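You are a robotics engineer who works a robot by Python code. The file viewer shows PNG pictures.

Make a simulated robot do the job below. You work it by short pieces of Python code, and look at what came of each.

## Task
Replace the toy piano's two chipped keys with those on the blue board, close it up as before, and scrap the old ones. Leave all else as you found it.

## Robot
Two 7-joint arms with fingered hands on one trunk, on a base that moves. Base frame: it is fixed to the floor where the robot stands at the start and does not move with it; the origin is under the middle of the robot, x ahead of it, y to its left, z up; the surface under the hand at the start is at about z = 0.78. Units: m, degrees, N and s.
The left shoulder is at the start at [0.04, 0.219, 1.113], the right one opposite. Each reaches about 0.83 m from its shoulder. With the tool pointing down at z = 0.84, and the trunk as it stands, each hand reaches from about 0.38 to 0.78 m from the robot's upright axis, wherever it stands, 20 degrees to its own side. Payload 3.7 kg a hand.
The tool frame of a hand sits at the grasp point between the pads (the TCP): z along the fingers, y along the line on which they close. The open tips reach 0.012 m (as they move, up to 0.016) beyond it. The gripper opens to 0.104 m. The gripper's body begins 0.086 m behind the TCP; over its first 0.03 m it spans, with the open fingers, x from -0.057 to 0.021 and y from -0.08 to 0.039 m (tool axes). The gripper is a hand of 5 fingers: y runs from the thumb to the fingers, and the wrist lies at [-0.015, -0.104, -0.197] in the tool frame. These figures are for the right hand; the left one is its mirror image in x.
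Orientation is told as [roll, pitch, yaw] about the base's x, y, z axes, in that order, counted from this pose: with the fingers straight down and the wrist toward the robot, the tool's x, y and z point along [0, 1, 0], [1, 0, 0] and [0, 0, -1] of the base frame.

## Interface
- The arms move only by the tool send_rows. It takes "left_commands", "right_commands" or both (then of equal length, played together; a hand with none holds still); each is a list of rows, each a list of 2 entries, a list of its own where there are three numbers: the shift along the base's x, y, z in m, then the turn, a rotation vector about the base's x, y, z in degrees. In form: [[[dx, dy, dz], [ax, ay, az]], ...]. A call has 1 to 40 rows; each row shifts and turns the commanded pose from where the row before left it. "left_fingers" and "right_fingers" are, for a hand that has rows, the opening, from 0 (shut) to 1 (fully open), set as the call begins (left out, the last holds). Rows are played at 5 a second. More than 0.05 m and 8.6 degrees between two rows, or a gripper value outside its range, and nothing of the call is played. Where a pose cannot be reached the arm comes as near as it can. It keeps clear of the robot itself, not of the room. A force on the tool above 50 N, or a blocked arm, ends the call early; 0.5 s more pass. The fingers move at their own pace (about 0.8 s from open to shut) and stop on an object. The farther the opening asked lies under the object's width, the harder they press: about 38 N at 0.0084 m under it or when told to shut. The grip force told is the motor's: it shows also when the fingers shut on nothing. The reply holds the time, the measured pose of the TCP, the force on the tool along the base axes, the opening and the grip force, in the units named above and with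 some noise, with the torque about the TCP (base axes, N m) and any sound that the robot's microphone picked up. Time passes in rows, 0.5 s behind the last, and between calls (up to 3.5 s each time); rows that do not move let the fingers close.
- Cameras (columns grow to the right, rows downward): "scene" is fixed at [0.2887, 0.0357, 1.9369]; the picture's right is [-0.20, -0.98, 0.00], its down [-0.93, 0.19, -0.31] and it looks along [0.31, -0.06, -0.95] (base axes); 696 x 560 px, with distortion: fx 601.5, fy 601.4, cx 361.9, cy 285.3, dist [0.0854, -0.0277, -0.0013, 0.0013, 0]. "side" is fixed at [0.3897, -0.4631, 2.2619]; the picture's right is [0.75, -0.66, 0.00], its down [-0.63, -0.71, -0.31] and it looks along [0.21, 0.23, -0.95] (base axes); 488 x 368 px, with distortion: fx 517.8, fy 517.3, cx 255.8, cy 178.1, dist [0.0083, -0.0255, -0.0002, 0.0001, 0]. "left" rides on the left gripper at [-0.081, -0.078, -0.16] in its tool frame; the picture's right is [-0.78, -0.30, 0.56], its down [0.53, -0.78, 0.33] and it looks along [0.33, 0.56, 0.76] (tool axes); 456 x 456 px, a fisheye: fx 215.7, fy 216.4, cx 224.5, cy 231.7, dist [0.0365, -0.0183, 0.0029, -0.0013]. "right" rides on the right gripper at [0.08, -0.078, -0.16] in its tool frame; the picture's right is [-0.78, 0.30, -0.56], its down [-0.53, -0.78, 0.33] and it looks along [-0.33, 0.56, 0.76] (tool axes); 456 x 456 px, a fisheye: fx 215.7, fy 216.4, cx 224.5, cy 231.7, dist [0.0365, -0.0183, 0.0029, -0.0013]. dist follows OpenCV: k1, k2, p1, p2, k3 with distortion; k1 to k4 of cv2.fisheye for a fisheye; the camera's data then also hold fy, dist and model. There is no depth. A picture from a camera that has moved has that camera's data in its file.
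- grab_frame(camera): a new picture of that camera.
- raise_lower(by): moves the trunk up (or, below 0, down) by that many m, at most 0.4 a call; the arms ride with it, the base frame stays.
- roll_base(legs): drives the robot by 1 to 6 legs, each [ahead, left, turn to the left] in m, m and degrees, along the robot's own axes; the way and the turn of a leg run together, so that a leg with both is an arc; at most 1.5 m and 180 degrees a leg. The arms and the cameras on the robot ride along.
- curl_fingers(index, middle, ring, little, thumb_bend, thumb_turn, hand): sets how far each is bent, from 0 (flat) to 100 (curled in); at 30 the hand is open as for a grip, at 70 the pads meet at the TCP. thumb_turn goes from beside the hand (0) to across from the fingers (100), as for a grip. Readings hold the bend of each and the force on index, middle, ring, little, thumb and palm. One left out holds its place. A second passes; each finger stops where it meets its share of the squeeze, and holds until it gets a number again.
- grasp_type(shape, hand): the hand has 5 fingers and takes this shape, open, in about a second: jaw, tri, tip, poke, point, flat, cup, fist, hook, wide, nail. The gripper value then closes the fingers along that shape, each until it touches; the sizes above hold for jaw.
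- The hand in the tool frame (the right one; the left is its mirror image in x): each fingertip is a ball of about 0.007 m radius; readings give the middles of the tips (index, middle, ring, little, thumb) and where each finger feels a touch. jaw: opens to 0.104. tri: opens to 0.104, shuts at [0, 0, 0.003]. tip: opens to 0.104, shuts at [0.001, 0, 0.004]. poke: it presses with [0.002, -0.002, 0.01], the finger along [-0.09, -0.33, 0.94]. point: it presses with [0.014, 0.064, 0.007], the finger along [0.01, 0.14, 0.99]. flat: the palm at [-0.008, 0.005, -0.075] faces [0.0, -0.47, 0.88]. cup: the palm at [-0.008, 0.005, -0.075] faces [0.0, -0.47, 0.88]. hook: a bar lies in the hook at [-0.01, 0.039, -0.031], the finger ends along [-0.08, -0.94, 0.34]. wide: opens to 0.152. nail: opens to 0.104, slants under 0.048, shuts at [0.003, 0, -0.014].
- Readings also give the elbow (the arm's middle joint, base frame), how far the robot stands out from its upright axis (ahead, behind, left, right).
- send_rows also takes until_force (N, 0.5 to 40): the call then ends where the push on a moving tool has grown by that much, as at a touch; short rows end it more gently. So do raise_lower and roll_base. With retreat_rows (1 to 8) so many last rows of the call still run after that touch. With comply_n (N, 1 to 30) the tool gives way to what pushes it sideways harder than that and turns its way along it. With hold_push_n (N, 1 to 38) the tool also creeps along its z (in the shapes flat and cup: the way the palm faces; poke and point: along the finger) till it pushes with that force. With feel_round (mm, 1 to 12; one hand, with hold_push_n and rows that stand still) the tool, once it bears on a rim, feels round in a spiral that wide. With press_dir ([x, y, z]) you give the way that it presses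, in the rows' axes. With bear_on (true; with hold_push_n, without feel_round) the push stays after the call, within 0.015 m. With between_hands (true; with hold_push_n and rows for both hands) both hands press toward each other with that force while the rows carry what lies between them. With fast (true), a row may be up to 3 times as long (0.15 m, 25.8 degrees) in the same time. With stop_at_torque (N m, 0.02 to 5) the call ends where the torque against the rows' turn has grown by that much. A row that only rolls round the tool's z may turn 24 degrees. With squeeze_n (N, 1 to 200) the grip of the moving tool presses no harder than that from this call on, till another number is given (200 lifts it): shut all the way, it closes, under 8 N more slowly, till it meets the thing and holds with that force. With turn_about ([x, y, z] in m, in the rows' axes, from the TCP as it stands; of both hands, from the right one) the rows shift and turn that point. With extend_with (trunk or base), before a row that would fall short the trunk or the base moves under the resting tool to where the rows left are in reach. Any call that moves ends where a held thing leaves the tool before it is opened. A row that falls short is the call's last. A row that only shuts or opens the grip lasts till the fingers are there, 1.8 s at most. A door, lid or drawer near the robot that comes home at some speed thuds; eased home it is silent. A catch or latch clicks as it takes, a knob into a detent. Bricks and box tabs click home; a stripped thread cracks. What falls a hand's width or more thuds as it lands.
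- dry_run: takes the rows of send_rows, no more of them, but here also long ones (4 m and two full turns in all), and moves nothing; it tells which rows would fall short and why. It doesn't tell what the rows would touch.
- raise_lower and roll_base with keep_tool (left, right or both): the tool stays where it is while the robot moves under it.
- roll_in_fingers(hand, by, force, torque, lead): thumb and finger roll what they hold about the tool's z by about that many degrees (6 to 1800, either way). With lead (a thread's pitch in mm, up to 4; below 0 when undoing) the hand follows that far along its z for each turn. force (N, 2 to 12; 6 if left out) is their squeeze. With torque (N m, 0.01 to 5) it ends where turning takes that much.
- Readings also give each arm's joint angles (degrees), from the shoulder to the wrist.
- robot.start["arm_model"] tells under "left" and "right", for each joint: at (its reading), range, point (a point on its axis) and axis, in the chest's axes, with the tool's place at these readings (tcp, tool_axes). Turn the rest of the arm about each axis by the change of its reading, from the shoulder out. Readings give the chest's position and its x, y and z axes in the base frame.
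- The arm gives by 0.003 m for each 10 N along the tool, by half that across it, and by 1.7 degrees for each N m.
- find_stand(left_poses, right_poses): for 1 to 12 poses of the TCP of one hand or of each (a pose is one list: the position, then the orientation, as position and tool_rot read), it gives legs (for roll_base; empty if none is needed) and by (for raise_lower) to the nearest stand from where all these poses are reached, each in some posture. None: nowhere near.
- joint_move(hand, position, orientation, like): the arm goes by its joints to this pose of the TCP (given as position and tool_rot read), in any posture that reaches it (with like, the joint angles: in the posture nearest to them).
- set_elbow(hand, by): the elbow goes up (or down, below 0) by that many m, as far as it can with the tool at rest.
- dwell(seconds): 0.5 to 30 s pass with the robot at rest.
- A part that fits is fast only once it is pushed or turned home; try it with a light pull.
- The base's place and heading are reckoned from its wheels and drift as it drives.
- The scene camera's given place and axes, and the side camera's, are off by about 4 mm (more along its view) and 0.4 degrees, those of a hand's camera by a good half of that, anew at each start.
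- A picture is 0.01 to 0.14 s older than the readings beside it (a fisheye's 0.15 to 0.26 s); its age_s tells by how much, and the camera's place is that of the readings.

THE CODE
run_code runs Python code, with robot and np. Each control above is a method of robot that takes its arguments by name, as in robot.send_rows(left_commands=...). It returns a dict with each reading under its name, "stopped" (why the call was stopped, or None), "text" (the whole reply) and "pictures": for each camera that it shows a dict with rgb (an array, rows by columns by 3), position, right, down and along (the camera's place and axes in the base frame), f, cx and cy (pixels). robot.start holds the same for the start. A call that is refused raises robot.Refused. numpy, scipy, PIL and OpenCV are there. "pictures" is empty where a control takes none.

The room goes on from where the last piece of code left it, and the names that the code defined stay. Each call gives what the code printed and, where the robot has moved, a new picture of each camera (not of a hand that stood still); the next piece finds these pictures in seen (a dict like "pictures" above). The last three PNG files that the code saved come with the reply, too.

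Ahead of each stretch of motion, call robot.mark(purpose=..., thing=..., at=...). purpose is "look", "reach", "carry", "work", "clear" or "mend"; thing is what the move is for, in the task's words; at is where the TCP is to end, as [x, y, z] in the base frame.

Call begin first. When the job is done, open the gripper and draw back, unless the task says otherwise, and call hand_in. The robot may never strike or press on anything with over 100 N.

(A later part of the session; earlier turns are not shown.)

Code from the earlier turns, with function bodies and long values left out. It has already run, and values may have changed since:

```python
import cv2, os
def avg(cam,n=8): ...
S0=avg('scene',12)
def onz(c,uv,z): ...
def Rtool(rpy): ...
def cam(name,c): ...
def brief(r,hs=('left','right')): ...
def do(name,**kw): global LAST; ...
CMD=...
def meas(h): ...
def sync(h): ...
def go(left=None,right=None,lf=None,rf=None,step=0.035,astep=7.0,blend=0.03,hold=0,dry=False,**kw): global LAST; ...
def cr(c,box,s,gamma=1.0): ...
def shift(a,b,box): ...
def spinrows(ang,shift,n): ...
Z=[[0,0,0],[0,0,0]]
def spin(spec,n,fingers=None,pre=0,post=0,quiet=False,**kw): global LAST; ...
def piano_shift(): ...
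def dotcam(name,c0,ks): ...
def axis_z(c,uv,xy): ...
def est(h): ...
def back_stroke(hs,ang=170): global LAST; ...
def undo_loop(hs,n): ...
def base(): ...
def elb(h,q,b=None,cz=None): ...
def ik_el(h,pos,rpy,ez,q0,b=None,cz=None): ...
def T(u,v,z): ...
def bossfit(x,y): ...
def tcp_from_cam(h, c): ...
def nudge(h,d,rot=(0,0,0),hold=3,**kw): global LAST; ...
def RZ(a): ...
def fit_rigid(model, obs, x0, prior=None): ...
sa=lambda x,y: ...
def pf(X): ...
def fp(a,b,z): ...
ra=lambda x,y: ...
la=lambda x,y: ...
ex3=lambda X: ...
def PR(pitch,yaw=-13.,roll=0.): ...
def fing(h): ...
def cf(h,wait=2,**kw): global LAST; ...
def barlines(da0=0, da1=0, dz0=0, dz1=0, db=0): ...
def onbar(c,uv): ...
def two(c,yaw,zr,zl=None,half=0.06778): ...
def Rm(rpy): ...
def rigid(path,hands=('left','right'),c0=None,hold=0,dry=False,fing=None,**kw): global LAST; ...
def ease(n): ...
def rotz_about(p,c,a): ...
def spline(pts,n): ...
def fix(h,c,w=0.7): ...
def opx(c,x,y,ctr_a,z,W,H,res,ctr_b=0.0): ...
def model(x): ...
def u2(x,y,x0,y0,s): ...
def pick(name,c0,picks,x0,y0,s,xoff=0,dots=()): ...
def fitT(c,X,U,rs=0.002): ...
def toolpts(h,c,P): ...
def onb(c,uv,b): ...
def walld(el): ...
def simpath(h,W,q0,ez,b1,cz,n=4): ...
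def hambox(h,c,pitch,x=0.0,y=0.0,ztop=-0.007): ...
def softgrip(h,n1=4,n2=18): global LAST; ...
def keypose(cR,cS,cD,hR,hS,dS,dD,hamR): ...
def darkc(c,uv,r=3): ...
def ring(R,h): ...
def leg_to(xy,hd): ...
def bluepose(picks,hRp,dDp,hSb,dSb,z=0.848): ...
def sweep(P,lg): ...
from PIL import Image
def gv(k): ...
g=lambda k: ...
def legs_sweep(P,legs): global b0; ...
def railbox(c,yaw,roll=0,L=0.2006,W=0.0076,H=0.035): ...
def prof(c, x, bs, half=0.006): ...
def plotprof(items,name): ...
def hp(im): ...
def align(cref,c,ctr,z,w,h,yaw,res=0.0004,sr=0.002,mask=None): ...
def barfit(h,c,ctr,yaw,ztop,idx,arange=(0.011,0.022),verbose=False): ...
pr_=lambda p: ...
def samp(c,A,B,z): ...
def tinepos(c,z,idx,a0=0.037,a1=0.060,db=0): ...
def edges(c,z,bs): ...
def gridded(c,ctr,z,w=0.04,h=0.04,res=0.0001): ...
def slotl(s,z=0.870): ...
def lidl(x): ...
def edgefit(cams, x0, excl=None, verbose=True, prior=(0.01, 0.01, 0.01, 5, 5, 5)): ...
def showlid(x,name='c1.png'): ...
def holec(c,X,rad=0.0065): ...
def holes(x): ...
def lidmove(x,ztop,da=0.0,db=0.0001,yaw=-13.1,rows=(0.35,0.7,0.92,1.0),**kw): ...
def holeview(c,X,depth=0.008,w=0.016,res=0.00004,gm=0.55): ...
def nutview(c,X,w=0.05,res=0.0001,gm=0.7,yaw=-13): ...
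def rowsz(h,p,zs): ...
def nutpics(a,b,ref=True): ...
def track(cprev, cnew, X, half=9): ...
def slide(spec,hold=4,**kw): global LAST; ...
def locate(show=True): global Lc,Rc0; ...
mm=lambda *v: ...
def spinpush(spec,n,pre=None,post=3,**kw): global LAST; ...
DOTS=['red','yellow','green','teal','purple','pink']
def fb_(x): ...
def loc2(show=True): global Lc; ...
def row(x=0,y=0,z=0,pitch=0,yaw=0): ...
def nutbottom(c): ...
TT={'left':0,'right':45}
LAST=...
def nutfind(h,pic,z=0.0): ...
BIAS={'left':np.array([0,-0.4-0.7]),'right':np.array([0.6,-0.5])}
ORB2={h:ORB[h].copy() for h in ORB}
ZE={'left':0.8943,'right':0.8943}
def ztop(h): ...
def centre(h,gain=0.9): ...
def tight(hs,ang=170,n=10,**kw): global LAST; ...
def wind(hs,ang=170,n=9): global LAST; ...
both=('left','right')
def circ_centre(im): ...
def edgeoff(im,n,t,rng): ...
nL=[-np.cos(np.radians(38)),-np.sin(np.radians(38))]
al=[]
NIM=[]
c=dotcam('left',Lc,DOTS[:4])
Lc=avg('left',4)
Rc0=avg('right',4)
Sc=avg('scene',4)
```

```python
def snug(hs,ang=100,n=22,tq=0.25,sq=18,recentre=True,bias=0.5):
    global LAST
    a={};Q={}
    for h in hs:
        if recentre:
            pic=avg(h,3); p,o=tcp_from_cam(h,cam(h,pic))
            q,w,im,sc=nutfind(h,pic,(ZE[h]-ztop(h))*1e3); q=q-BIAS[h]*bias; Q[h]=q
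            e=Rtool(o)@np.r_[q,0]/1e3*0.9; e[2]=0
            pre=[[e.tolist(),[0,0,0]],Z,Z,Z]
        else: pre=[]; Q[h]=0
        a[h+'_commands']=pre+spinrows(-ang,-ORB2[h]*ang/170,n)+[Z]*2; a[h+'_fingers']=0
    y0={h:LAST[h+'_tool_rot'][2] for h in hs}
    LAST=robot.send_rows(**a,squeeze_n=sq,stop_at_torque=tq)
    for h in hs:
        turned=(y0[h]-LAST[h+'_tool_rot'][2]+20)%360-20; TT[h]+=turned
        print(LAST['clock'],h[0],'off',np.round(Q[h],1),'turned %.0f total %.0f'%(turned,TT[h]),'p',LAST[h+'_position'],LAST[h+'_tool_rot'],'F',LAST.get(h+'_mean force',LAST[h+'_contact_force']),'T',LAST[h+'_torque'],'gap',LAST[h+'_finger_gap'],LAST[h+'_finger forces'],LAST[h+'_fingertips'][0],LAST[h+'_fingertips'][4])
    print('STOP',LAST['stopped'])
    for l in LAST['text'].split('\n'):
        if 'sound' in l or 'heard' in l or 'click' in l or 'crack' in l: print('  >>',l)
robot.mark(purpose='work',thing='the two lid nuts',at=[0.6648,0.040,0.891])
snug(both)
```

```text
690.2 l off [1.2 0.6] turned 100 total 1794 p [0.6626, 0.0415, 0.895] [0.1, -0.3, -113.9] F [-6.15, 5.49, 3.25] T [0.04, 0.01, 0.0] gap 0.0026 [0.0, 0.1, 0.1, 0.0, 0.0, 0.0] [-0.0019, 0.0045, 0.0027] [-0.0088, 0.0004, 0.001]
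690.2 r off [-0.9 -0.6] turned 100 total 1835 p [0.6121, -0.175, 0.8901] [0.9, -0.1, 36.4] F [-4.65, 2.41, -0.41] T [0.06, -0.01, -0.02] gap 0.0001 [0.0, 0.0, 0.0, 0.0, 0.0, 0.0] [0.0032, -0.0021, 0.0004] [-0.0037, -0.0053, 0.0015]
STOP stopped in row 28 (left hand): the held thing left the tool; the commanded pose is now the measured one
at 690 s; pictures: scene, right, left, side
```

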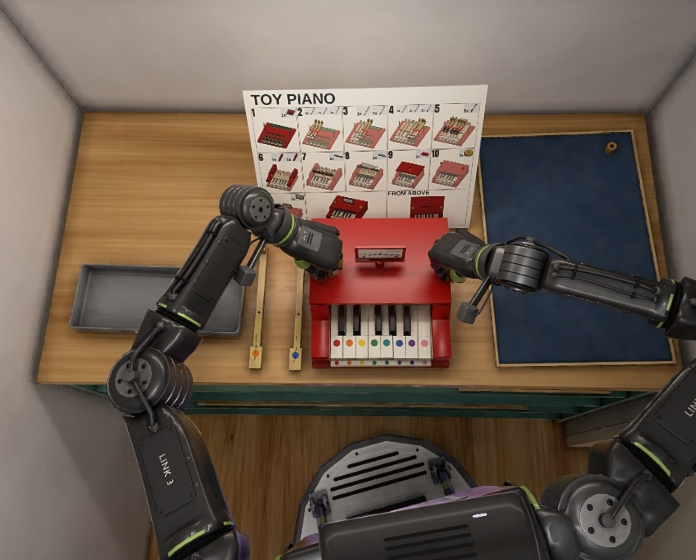

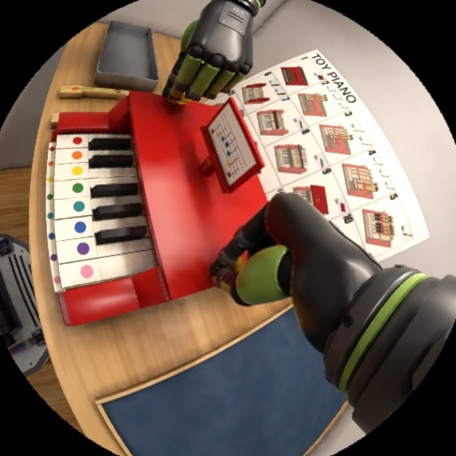

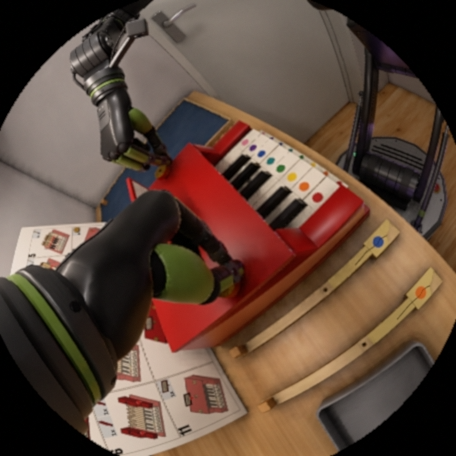

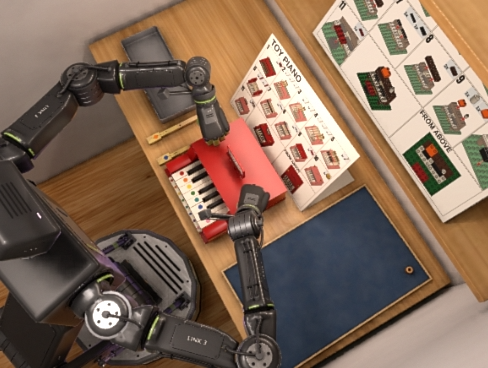

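```python
Lc=avg('left',4); Rc0=avg('right',4); Sc=avg('scene',4)
r1=np.concatenate([cr(Lc,(190,235,270,310),9,0.6),cr(Rc0,(185,235,265,310),9,0.6)],1)
Image.fromarray(r1).save('c1.png')
r2=np.concatenate([cr(Lc,(120,135,200,210),9,0.6),cr(Rc0,(140,65,220,140),9,0.6)],1)
Image.fromarray(r2).save('c2.png')
Image.fromarray(cr(Sc,(280,200,480,380),5,0.7)).save('c3.png')
print(LAST['text'])
for h in both:
    print(h, tcp_from_cam(h,cam(h,Lc if h=='left' else Rc0)))
print(fp(0,0.1117,0.89),fp(0,-0.1117,0.89))
```

```text
clock: 690.2
left_position: [0.6626, 0.0415, 0.895]
left_tool_rot: [0.1, -0.3, -113.9]
left_contact_force: [-5.1, 1.2, 1.0]
left_mean force: [-6.15, 5.49, 3.25]
left_torque: [0.04, 0.01, 0.0]
left_finger_gap: 0.0026
left_gripper_force: 14.4
left_shape: tip
left_bend: [71.0, 96.0, 98.0, 99.0, 73.0, 98.0]
left_finger forces: [0.0, 0.1, 0.1, 0.0, 0.0, 0.0]
left_fingertips: [[-0.0019, 0.0045, 0.0027], [0.0084, -0.0032, -0.0504], [0.025, -0.0069, -0.0588], [0.0356, -0.0075, -0.0665], [-0.0088, 0.0004, 0.001]]
left_joint angles: [80.0, 15.6, -79.3, 58.9, 113.9, -82.2, -76.9]
left_elbow: [0.4813, 0.3027, 1.0874]
right_position: [0.6121, -0.175, 0.8901]
right_tool_rot: [0.9, -0.1, 36.4]
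right_contact_force: [-3.6, 0.5, 0.8]
right_mean force: [-4.65, 2.41, -0.41]
right_torque: [0.06, -0.01, -0.02]
right_finger_gap: 0.0001
right_gripper_force: 18.1
right_shape: tip
right_bend: [73.0, 100.0, 100.0, 100.0, 70.0, 100.0]
right_finger forces: [0.0, 0.0, 0.0, 0.0, 0.0, 0.0]
right_fingertips: [[0.0032, -0.0021, 0.0004], [-0.0088, -0.0027, -0.058], [-0.0246, -0.0047, -0.0653], [-0.037, -0.0065, -0.0704], [-0.0037, -0.0053, 0.0015]]
right_joint angles: [90.6, 64.5, -100.8, 119.4, 68.1, -46.9, 30.1]
right_elbow: [0.3705, -0.4895, 1.1349]
left joints allow a turn about the tool's z of: [40.0, -240.0]
right joints allow a turn about the tool's z of: [140.0, -190.0]
trunk travel left (down, up): [-0.375, 0.096]
robot x, y, heading: [0.1474, -0.0043, 3.0]
stands out: [0.636, 0.36, 0.358, 0.567]
chest position: [0.1499, -0.0021, 1.138]
chest axes: [[0.9985, 0.0544, -0.001], [-0.0544, 0.9985, 0.0007], [0.001, -0.0006, 1.0]]
stopped in row 28 (left hand): the held thing left the tool; the commanded pose is now the measured one
left (array([0.6618, 0.041 , 0.8943]), array([   0.0347,   -0.2195, -114.0159]))
right (array([ 0.6135, -0.1742,  0.8895]), array([ 0.8966, -0.1024, 36.5083]))
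[0.6672 0.0434 0.89  ] [ 0.617  -0.1743  0.89  ]
at 690 s; pictures: c1.png, c2.png, c3.png
```

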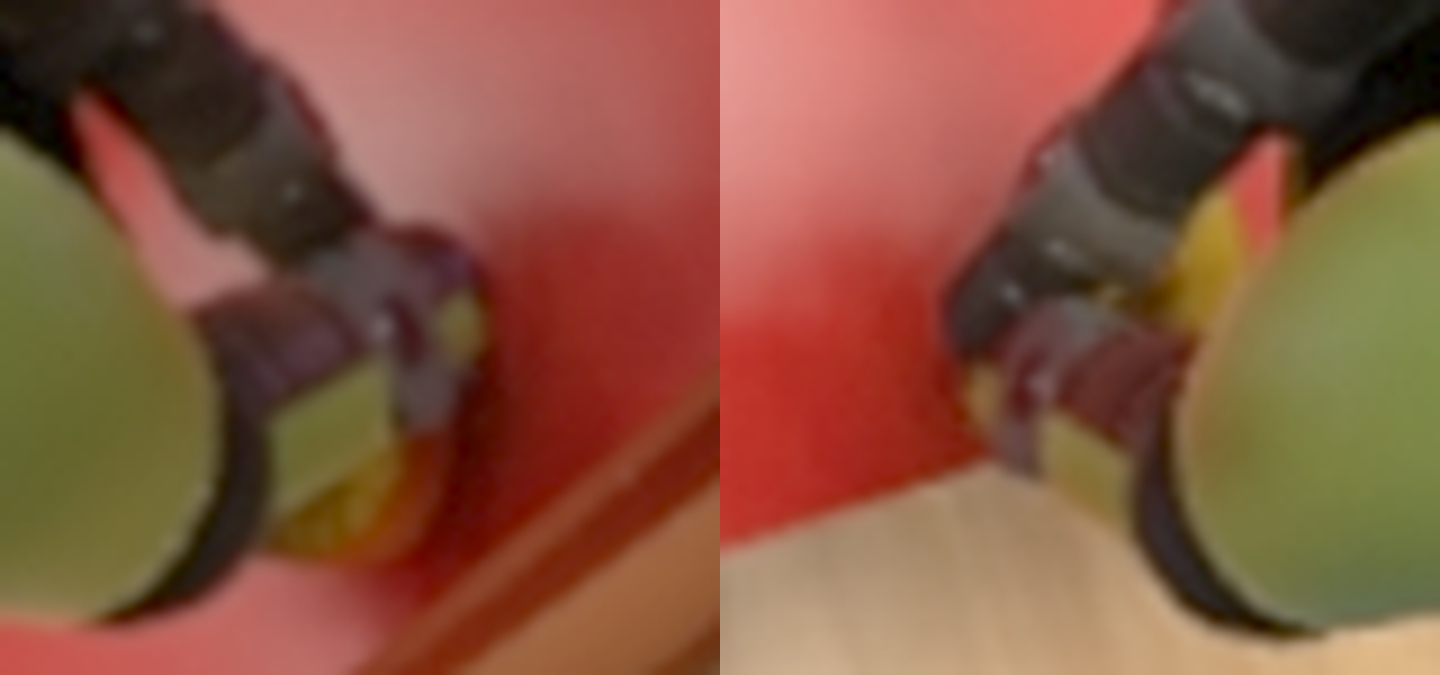

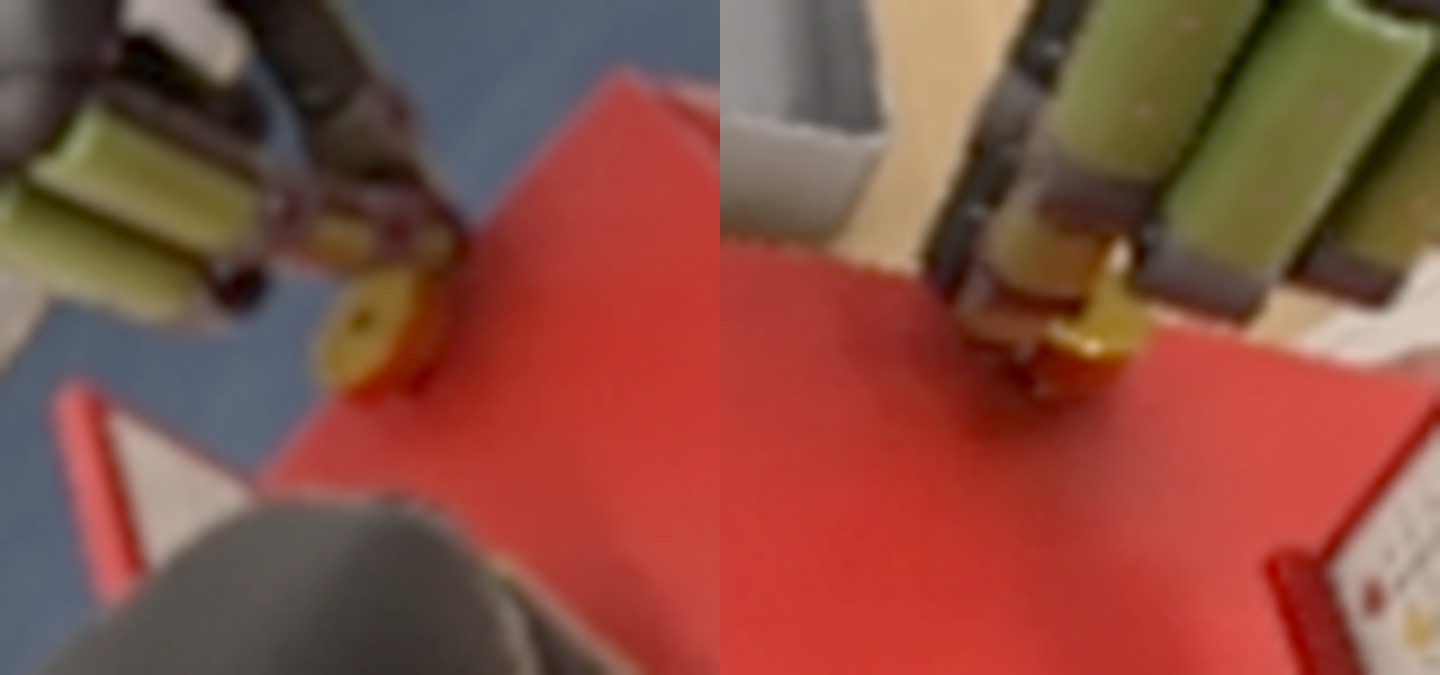

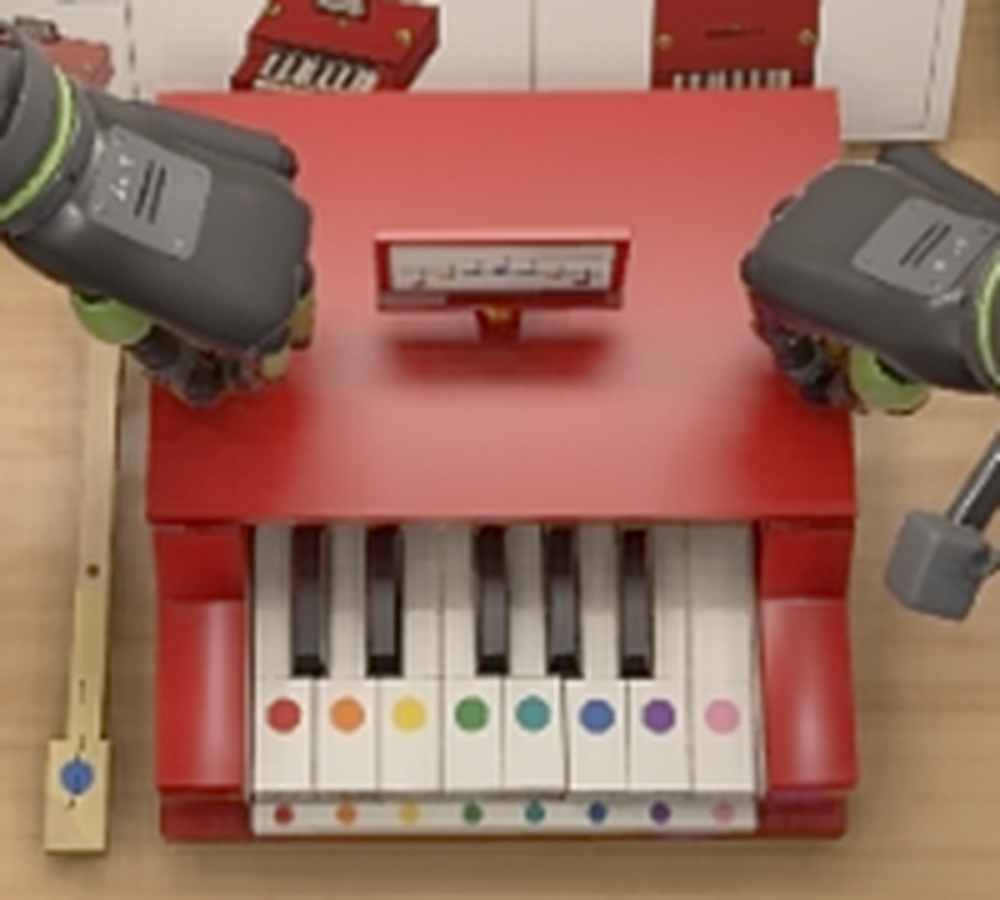

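```python
print(piano_shift())
s=avg('scene',4)
print(shift(S0,s,(315,335,350,372)),shift(S0,s,(405,335,455,372)))
print('card',shift(S0,s,(250,95,480,130)))
Image.fromarray(np.concatenate([cr(S0,(280,200,480,380),4,0.7),cr(s,(280,200,480,380),4,0.7)],1)).save('c1.png')
```

```text
(0.83, array([-0.3771, -4.9206], dtype=float32))
(0.942, array([ 0.0108, -3.7933], dtype=float32)) (0.967, array([-0.5009, -5.7877], dtype=float32))
card (1.0, array([-0.0087,  0.0001], dtype=float32))
at 690 s; pictures: c1.png
```

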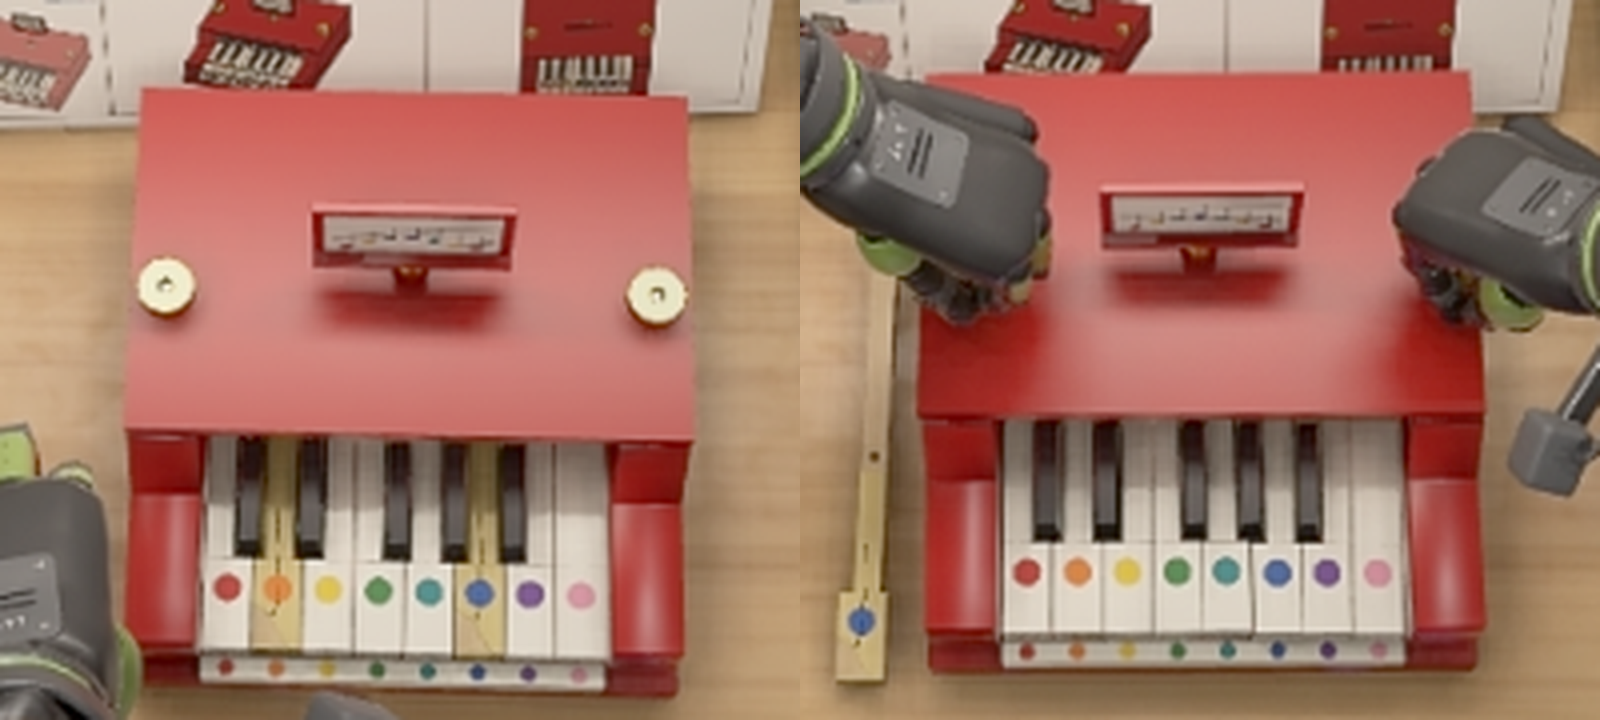

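```python
import linecache
fn0=snug.__code__.co_filename; print(fn0, tight.__code__.co_filename, spin.__code__.co_filename)
import re
pat=re.sub(r'\d+',r'(\\d+)',re.escape(fn0))
mine=sorted([k for k in linecache.cache if re.fullmatch(pat,k)],key=lambda k:int(re.findall(r'\d+',k)[-1]))
print(len(mine))
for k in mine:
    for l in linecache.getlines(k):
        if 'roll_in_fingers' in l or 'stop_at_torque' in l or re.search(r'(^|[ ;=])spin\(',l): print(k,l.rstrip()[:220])
cs=cam('scene',s); c0=cam('scene',S0)
for px,d in(((332.5,353),(0.011,-3.79)),((430,353),(-0.50,-5.79))):
    a=onz(c0,px,0.82); b=onz(c0,np.array(px)+d,0.82); print(pf(a),pf(b)-pf(a))
```

```text
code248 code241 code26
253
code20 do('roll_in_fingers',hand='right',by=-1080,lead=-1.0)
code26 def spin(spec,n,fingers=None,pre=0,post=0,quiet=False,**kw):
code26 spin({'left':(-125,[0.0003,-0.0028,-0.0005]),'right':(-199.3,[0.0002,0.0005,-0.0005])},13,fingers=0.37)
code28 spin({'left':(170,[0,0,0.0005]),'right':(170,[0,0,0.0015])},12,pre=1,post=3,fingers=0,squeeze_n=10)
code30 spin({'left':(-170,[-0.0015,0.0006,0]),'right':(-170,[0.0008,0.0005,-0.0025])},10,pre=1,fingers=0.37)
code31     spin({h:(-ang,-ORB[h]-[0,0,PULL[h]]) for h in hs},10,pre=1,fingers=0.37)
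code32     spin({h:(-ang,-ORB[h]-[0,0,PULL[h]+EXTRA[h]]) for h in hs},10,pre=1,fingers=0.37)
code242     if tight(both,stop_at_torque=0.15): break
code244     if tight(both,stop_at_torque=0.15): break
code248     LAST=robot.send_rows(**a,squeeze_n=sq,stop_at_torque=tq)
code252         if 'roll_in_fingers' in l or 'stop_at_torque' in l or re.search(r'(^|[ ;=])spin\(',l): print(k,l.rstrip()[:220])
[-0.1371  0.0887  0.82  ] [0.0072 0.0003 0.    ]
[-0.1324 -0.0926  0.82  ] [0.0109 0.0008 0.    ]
at 690 s; pictures: none, as the robot has not moved
```

```python
robot.mark(purpose='mend',thing='the two lid nuts',at=[0.6724,0.0429,0.907])
LAST=robot.send_rows(left_commands=[mm(-2,1,2),mm(-1,0,6),mm(0,0,5)],right_commands=[mm(-2.5,0.8,2),mm(-0.5,0,8),mm(0,0,7)]); brief(LAST)
for h in both: sync(h)
print(CMD)
go(left=[([0.6724,0.0429,0.907],[0,0,-25])],right=[([0.6285,-0.1770,0.907],[0,0,85])],dry=True)
```

```text
t 691.3 stopped: stopped in row 3 (left hand): the held thing left the tool; the commanded pose is now the measured one
  left [0.6614, 0.0417, 0.9006] [0.2, -0.3, -113.8] F [1.0, 1.6, 5.2] T [0.03, -0.01, 0.0] gap 0.0023 grip 10.4 ff [0.0, 0.0, 0.0, 0.0, 0.0, 0.1]
    q [80.2, 16.3, -78.8, 60.5, 113.5, -82.2, -75.7] elbow(tab) [0.404 0.4   1.09 ] chest z 1.1372
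  right [0.6099, -0.1775, 0.8969] [0.8, -0.1, 36.4] F [-1.0, 0.0, 0.2] T [-0.03, -0.02, 0.0] gap 0.0001 grip 9.8 ff [0.0, 0.1, 0.1, 0.0, 0.1, 0.1]
    q [91.0, 65.1, -100.1, 120.4, 68.5, -47.9, 30.1] elbow(tab) [ 0.465 -0.399  1.137] chest z 1.1372
  >> left joints allow a turn about the tool's z of: [50.0, -250.0]
  >> right joints allow a turn about the tool's z of: [140.0, -190.0]
  >> stopped in row 3 (left hand): the held thing left the tool; the commanded pose is now the measured one
{'left': [array([0.6614, 0.0417, 0.9006]), array([   0.2,   -0.3, -113.8])], 'right': [array([ 0.6099, -0.1775,  0.8969]), array([ 0.8, -0.1, 36.4])]}
15 rows every row is in reach
left fingertips at the last pose, as now bent (base frame): [[0.677, 0.038, 0.902], [0.673, 0.052, 0.958], [0.677, 0.068, 0.965], [0.681, 0.078, 0.971], [0.668, 0.038, 0.903]]
right fingertips at the last pose, as now bent (base frame): [[0.626, -0.178, 0.904], [0.638, -0.179, 0.964], [0.654, -0.184, 0.97], [0.666, -0.186, 0.975], [0.634, -0.178, 0.905]]
at 691 s; pictures: scene, right, left, side
```

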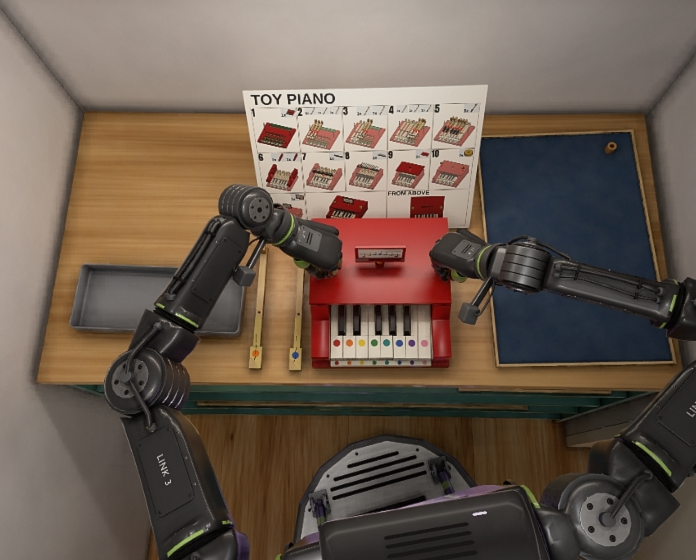

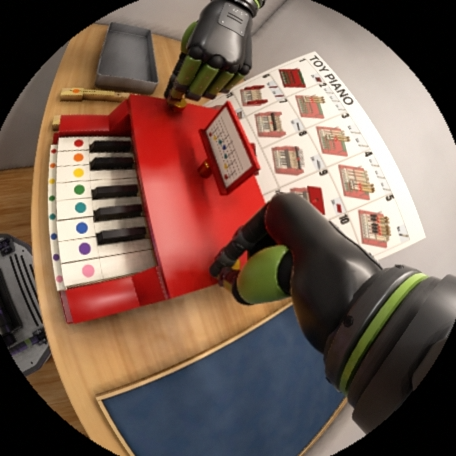

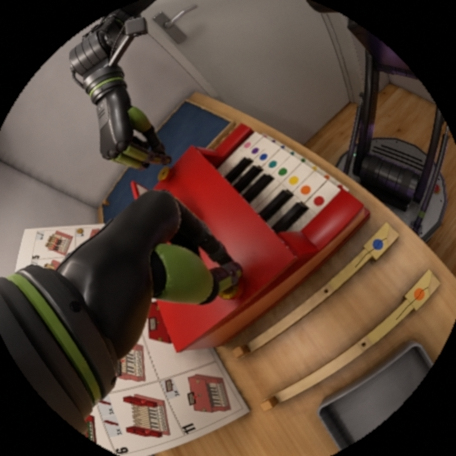

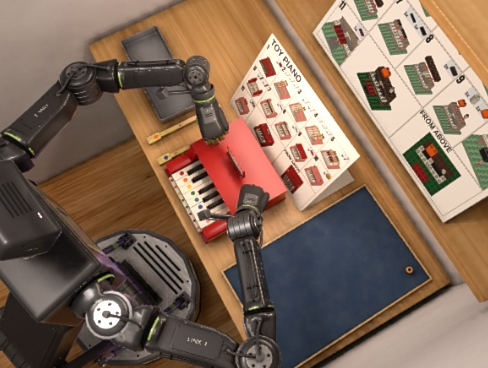

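```python
LAST=robot.send_rows(left_commands=[mm(0,0,5),mm(0,0,3)],right_commands=[mm(0,0,6),mm(0,0,5)]); brief(LAST)
for h in both: sync(h)
if min(CMD['left'][0][2],CMD['right'][0][2])>0.9045:
    go(left=[([0.6724,0.0429,0.908],[0,0,-25])],right=[([0.6285,-0.1770,0.908],[0,0,85])],lf=0.4,rf=0.4,astep=8.2,hold=3)
    NIM=[]
    for h in both:
        pic=avg(h,4); p,o=tcp_from_cam(h,cam(h,pic)); q,w,im,sc=nutfind(h,pic,(p[2]-0.8905)*1e3); NIM.append(im); print(h,np.round(q,1),sc,np.round(p,4),np.round(o,1))
    Image.fromarray(np.concatenate(NIM,1)).save('c1.png')
print(piano_shift())
```

```text
t 692.2 stopped: None
  left [0.6618, 0.0398, 0.9064] [0.1, -0.3, -113.8] F [0.3, 0.6, 0.5] T [-0.07, -0.03, 0.02] gap 0.001 grip 18.2 ff [0.1, 0.0, 0.1, 0.0, 0.1, 0.0]
    q [80.7, 16.3, -78.4, 60.9, 113.5, -82.8, -75.0] elbow(tab) [0.402 0.402 1.092] chest z 1.1372
  right [0.6104, -0.1763, 0.9058] [0.8, -0.1, 36.4] F [-0.1, 0.3, 0.3] T [-0.02, -0.01, 0.02] gap 0.0001 grip 10.7 ff [0.0, 0.1, 0.0, 0.0, 0.1, 0.0]
    q [92.1, 65.3, -99.2, 120.7, 70.1, -49.3, 29.6] elbow(tab) [ 0.463 -0.398  1.14 ] chest z 1.1372
  >> left joints allow a turn about the tool's z of: [50.0, -250.0]
  >> right joints allow a turn about the tool's z of: [140.0, -190.0]
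t 695.6 stopped: None
  left [0.6722, 0.0447, 0.9068] [0.2, 0.0, -25.3] F [-0.5, -0.2, 0.2] T [0.05, 0.01, -0.02] gap 0.0391 grip 0.0 ff [0.1, 0.0, 0.0, 0.1, 0.1, 0.0]
    q [86.8, 28.6, -91.0, 100.4, 58.6, -62.3, 50.9] elbow(tab) [0.367 0.458 1.116] chest z 1.1325
  right [0.6284, -0.1769, 0.9095] [-0.4, -0.2, 85.2] F [-0.6, 0.4, 0.5] T [0.01, 0.02, 0.01] gap 0.04 grip 0.0 ff [0.0, 0.0, 0.0, 0.0, 0.1, 0.0]
    q [86.4, 57.4, -89.7, 96.4, 115.6, -61.2, -51.0] elbow(tab) [ 0.491 -0.367  1.118] chest z 1.1325
  >> left_mean force: [0.27, -0.14, -0.02]
  >> right_mean force: [0.06, 0.26, 0.14]
  >> left joints allow a turn about the tool's z of: [120.0, -150.0]
  >> right joints allow a turn about the tool's z of: [190.0, -140.0]
    left meas-cmd mm [-0.2  1.8 -1.2] [ 0.2  0.  -0.3]
    right meas-cmd mm [-0.1  0.1  1.5] [-0.4 -0.2  0.2]
left [0.1 1.2] 0.15 [0.6715 0.0444 0.9054] [  0.   -0.1 -25.2]
right [0.3 0.5] 0.15 [ 0.6303 -0.1763  0.9076] [-0.4 -0.3 85.2]
(0.833, array([-0.3753, -4.922 ], dtype=float32))
at 696 s; pictures: scene, right, left, side, c1.png
```

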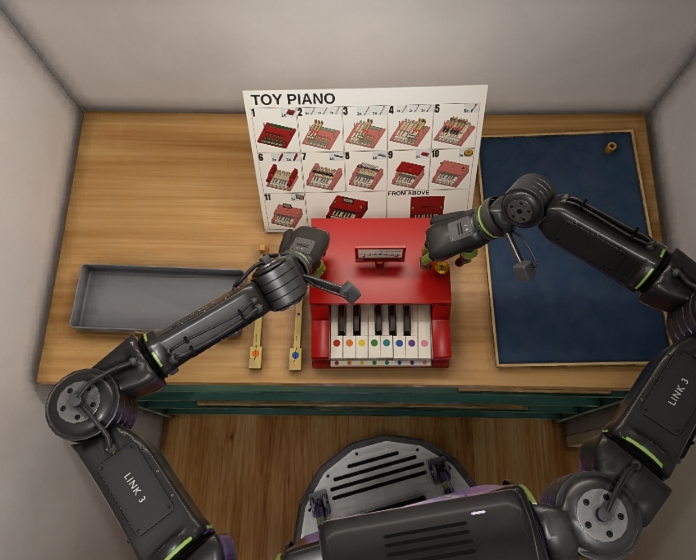

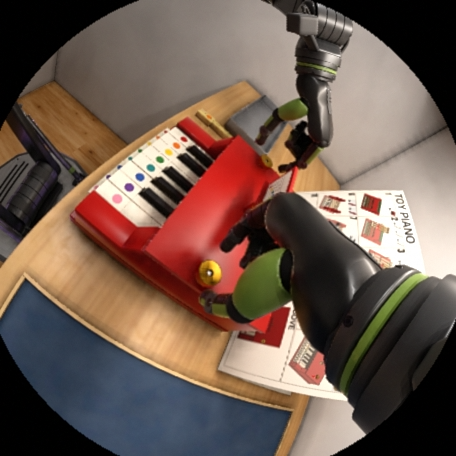

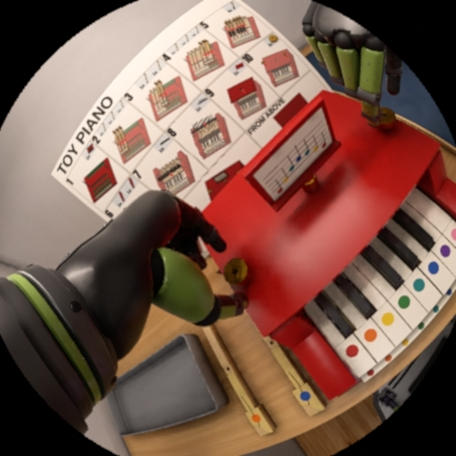

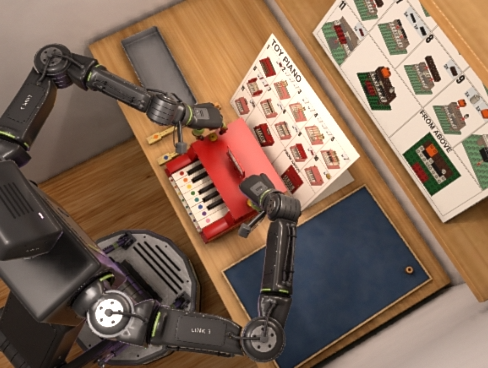

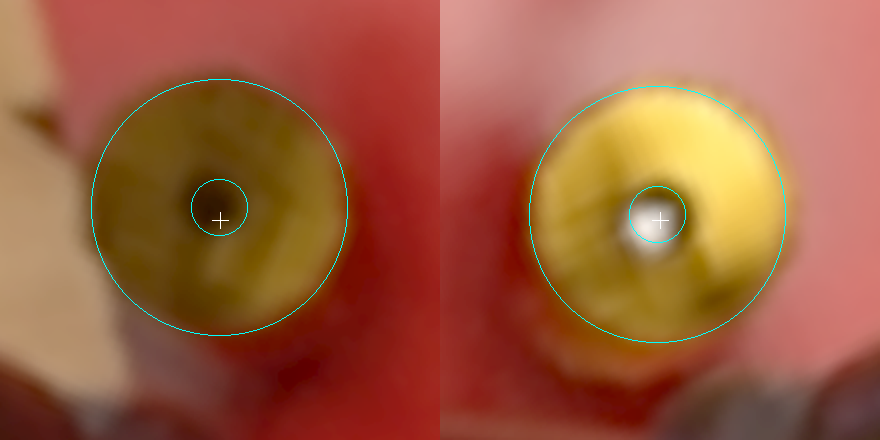

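```python
robot.mark(purpose='mend',thing='the two lid nuts',at=[0.674,0.0435,0.890])
a={}
for h,q,dz in(('left',(0.1,2.0),-0.0160),('right',(-0.3,1.0),-0.0182)):
    e=Rtool(meas(h)[1])@np.r_[q,0]/1e3
    a[h+'_commands']=[[[e[0],e[1],dz*0.45],[0,0,0]],[[0,0,dz*0.4],[0,0,0]],[[0,0,dz*0.15],[0,0,0]],Z,Z,Z]
LAST=robot.send_rows(**a); brief(LAST)
NIM=[]
for h in both:
    pic=avg(h,4); p,o=tcp_from_cam(h,cam(h,pic)); q,w,im,sc=nutfind(h,pic,(p[2]-0.8905)*1e3); NIM.append(im); print(h,np.round(q,1),sc,np.round(p,4),np.round(o,1),LAST[h+'_fingertips'][0],LAST[h+'_fingertips'][4])
Image.fromarray(np.concatenate(NIM,1)).save('c1.png')
```

```text
t 696.9 stopped: None
  left [0.6725, 0.0436, 0.891] [0.2, 0.0, -25.3] F [0.5, 0.6, -0.6] T [-0.03, -0.02, 0.01] gap 0.0391 grip 0.0 ff [0.0, 0.1, 0.1, 0.0, 0.1, 0.0]
    q [86.0, 28.3, -91.3, 99.9, 57.7, -61.7, 51.0] elbow(tab) [0.367 0.456 1.104] chest z 1.1241
  right [0.629, -0.1759, 0.8904] [0.1, -0.3, 85.3] F [-0.4, -0.2, -0.7] T [0.02, -0.03, 0.02] gap 0.04 grip 0.1 ff [0.1, 0.1, 0.0, 0.0, 0.0, 0.0]
    q [85.5, 56.9, -90.2, 95.8, 115.5, -60.4, -51.6] elbow(tab) [ 0.494 -0.369  1.112] chest z 1.1241
  >> left_mean force: [-0.04, -0.21, 0.49]
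  >> right_mean force: [-0.06, 0.48, 0.09]
  >> left joints allow a turn about the tool's z of: [120.0, -150.0]
  >> right joints allow a turn about the tool's z of: [190.0, -140.0]
left [1.1 0.3] 0.13 [0.6733 0.0439 0.8899] [  0.1  -0.1 -25.3] [0.0004, 0.028, 0.0039] [0.0001, -0.0285, 0.003]
right [ 0.7 -0.8] 0.17 [ 0.6297 -0.1738  0.8899] [ 0.1 -0.3 85.3] [0.0001, 0.0276, 0.0039] [0.0004, -0.0287, 0.0029]
at 697 s; pictures: scene, right, left, side, c1.png
```

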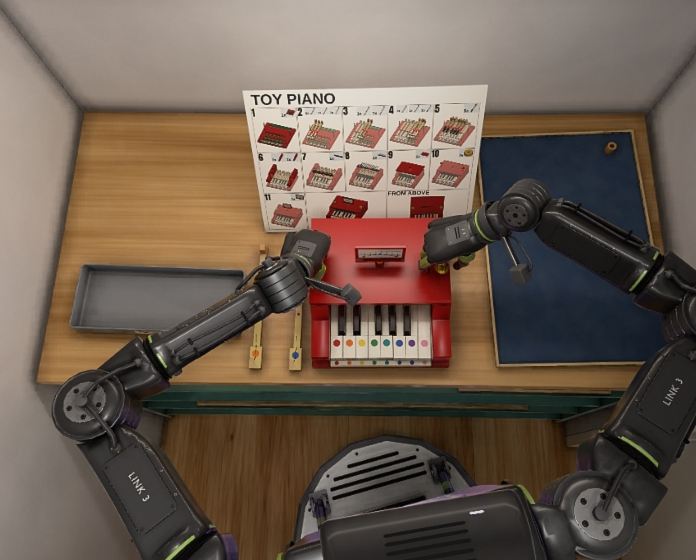

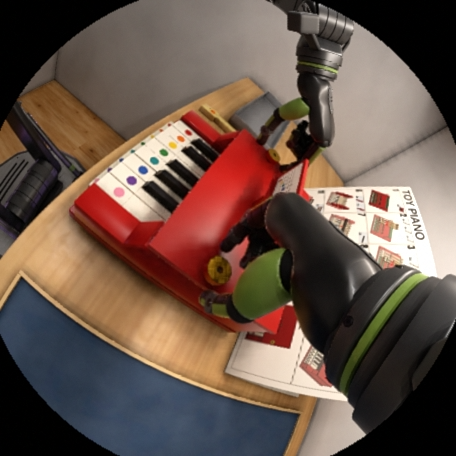

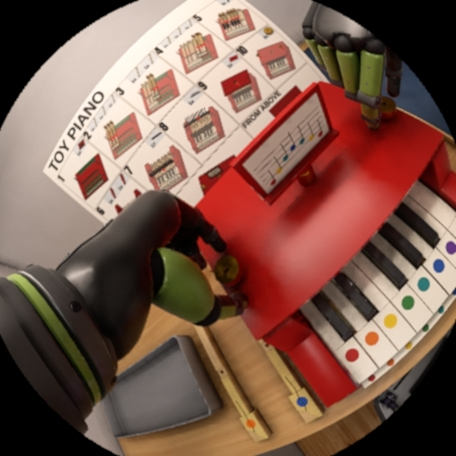

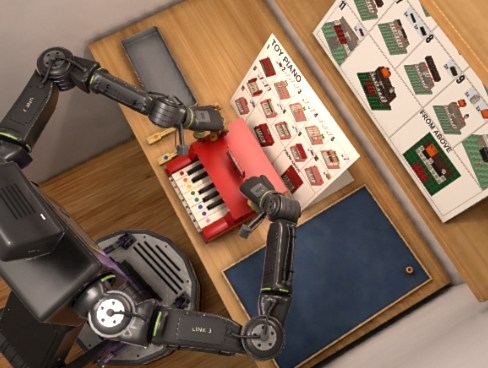

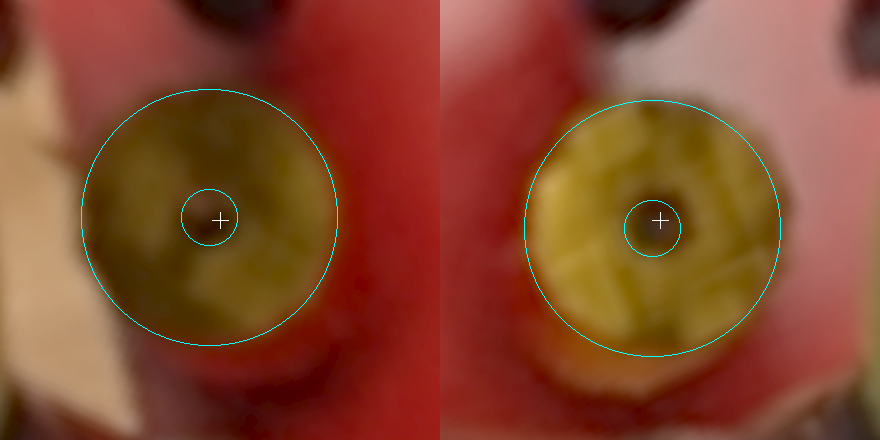

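```python
def st(hs=both):
    for h in hs:
        print(LAST['clock'],h[0],'p',LAST[h+'_position'],LAST[h+'_tool_rot'],'F',LAST.get(h+'_mean force',LAST[h+'_contact_force']),'T',LAST[h+'_torque'],'gap',LAST[h+'_finger_gap'],'ff',LAST[h+'_finger forces'][0],LAST[h+'_finger forces'][4],LAST[h+'_fingertips'][0],LAST[h+'_fingertips'][4])
    print('STOP',LAST['stopped'])
    for l in LAST['text'].split('\n'):
        if 'sound' in l or 'heard' in l or 'click' in l or 'crack' in l or 'touch' in l: print('  >>',l)
robot.mark(purpose='work',thing='the two lid nuts',at=[0.674,0.0435,0.890])
e=Rtool(meas('left')[1])@np.r_[1.0,1.1,0]/1e3
LAST=robot.send_rows(left_commands=[[[e[0],e[1],0],[0,0,0]],Z,Z,Z],right_commands=[Z]*4,left_fingers=0,right_fingers=0,squeeze_n=10); st()
ok=all(abs(LAST[h+'_fingertips'][0][0]+LAST[h+'_fingertips'][4][0])<0.003 and LAST[h+'_finger_gap']>0.018 for h in both)
if ok:
    LAST=robot.send_rows(**{h+'_commands':spinrows(-21,-ORB2[h]*21/170,7)+[Z]*2 for h in both},stop_at_torque=0.15); st()
```

```text
698.2 l p [0.6745, 0.0448, 0.891] [0.2, 0.0, -25.3] F [-0.05, -0.08, 0.63] T [0.01, -0.02, -0.01] gap 0.0204 ff 6.2 7.2 [-0.0003, 0.0184, 0.0044] [-0.0001, -0.0168, 0.0031]
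698.2 r p [0.629, -0.1754, 0.8905] [0.1, -0.3, 85.3] F [-0.05, 0.47, 0.08] T [-0.01, 0.0, 0.0] gap 0.018 ff 6.4 4.7 [0.0004, 0.0168, 0.0044] [0.0005, -0.0189, 0.0023]
STOP None
  >> left_touch: [[0.0001, 0.013, 0.0038], -, -, -, [-0.0014, -0.012, 0.0023]]
  >> right_touch: [[-0.0006, 0.0119, 0.0048], -, -, -, [0.0011, -0.0138, 0.003]]
at 698 s; pictures: scene, right, left, side
```

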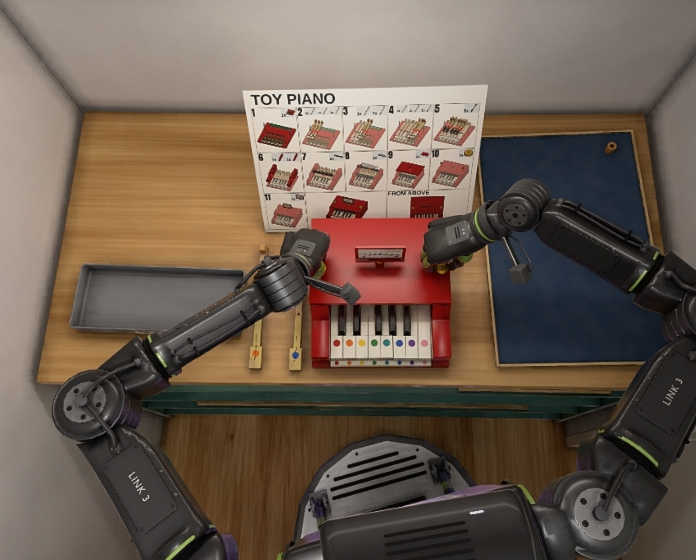

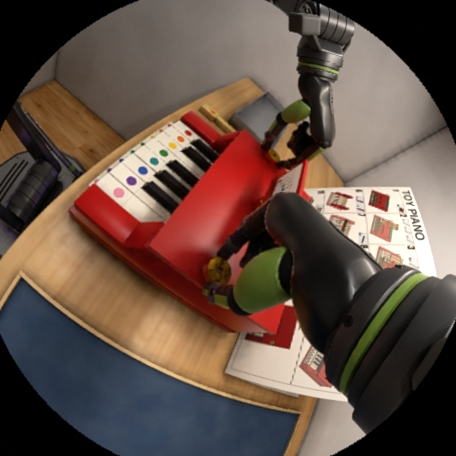

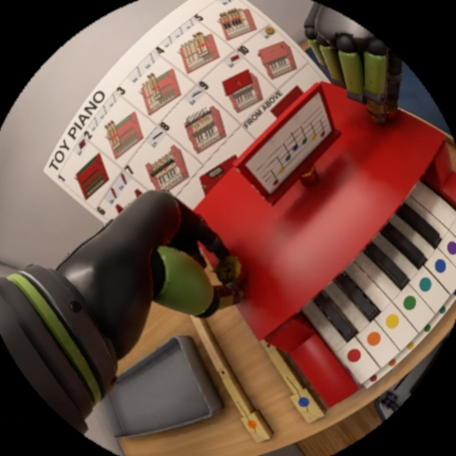

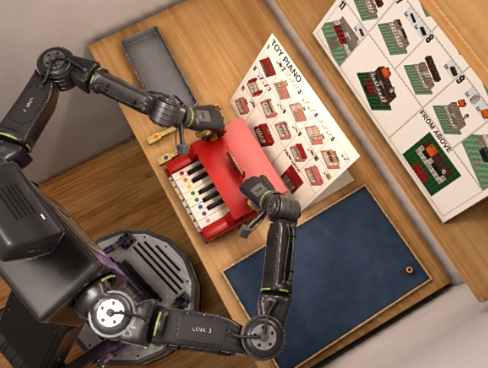

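```python
LAST=robot.send_rows(**{h+'_commands':spinrows(-21,-ORB2[h]*21/170,7)+[Z]*2 for h in both},stop_at_torque=0.15); st()
```

```text
699.9 l p [0.6744, 0.0463, 0.8905] [0.0, 0.0, -38.5] F [0.5, 1.4, 0.0] T [0.0, -0.02, 0.13] gap 0.0188 ff 9.7 10.7 [-0.0004, 0.0178, 0.0036] [-0.0032, -0.0172, 0.0024]
699.9 r p [0.6288, -0.174, 0.891] [0.3, -0.7, 71.6] F [0.5, 1.9, 0.1] T [0.0, 0.02, 0.16] gap 0.0167 ff 12.5 10.9 [0.0001, 0.0151, 0.0048] [-0.0033, -0.0194, 0.003]
STOP stopped in row 5 (right hand): the torque grew by the amount asked; the commanded pose is now the measured one
  >> left_touch: [[-0.0005, 0.0139, 0.0039], -, -, -, [-0.002, -0.0104, 0.003]]
  >> right_touch: [[-0.0009, 0.0112, 0.0038], -, -, -, [-0.002, -0.0148, 0.0033]]
at 700 s; pictures: scene, right, left, side
```

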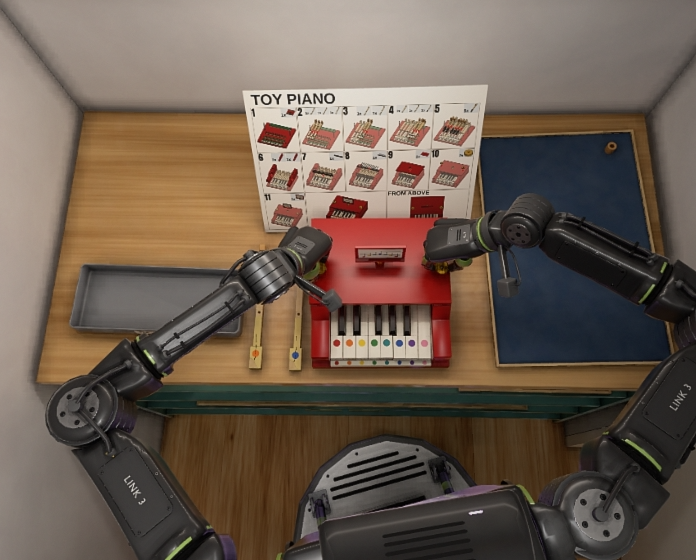

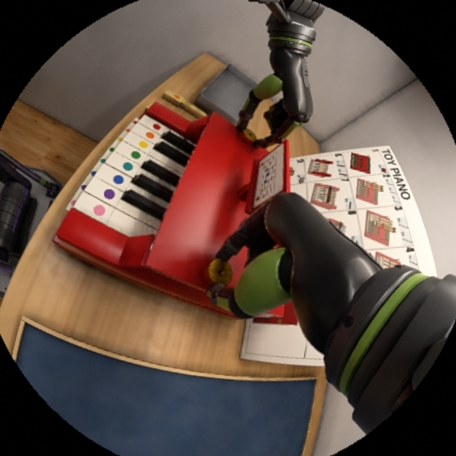

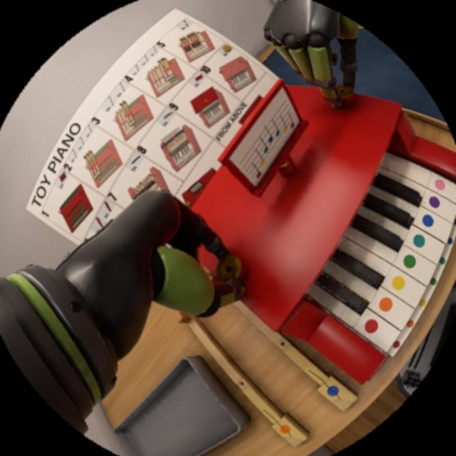

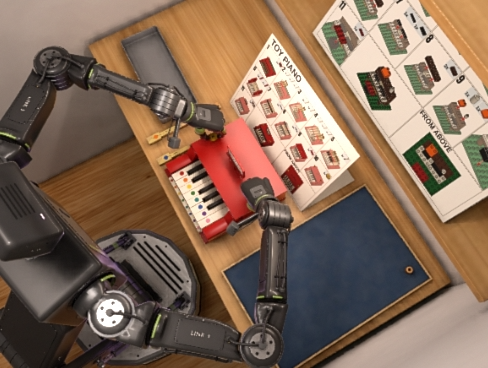

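```python
LAST=robot.send_rows(left_commands=[[[0,0,0],[0,0,-2.2]],[[0,0,0],[0,0,-2.2]],Z,Z]); st()
```

```text
701.2 l p [0.675, 0.0453, 0.8902] [0.0, 0.2, -42.7] F [0.24, 1.88, 0.5] T [0.06, -0.01, 0.15] gap 0.0214 ff 10.6 11.1 [-0.0001, 0.0173, 0.0037] [-0.0032, -0.0172, 0.0024]
701.2 r p [0.6292, -0.1743, 0.8908] [0.2, -0.5, 71.7] F [0.88, 1.46, -0.18] T [-0.01, -0.01, 0.24] gap 0.0183 ff 12.4 11.4 [0.0, 0.0145, 0.0039] [-0.0023, -0.0198, 0.0028]
STOP None
  >> left_touch: [[-0.0015, 0.0133, 0.0044], -, -, -, [-0.0026, -0.0117, 0.0035]]
  >> right_touch: [[-0.0015, 0.0104, 0.0044], -, -, -, [-0.0005, -0.0156, 0.0029]]
at 701 s; pictures: scene, left, side
```

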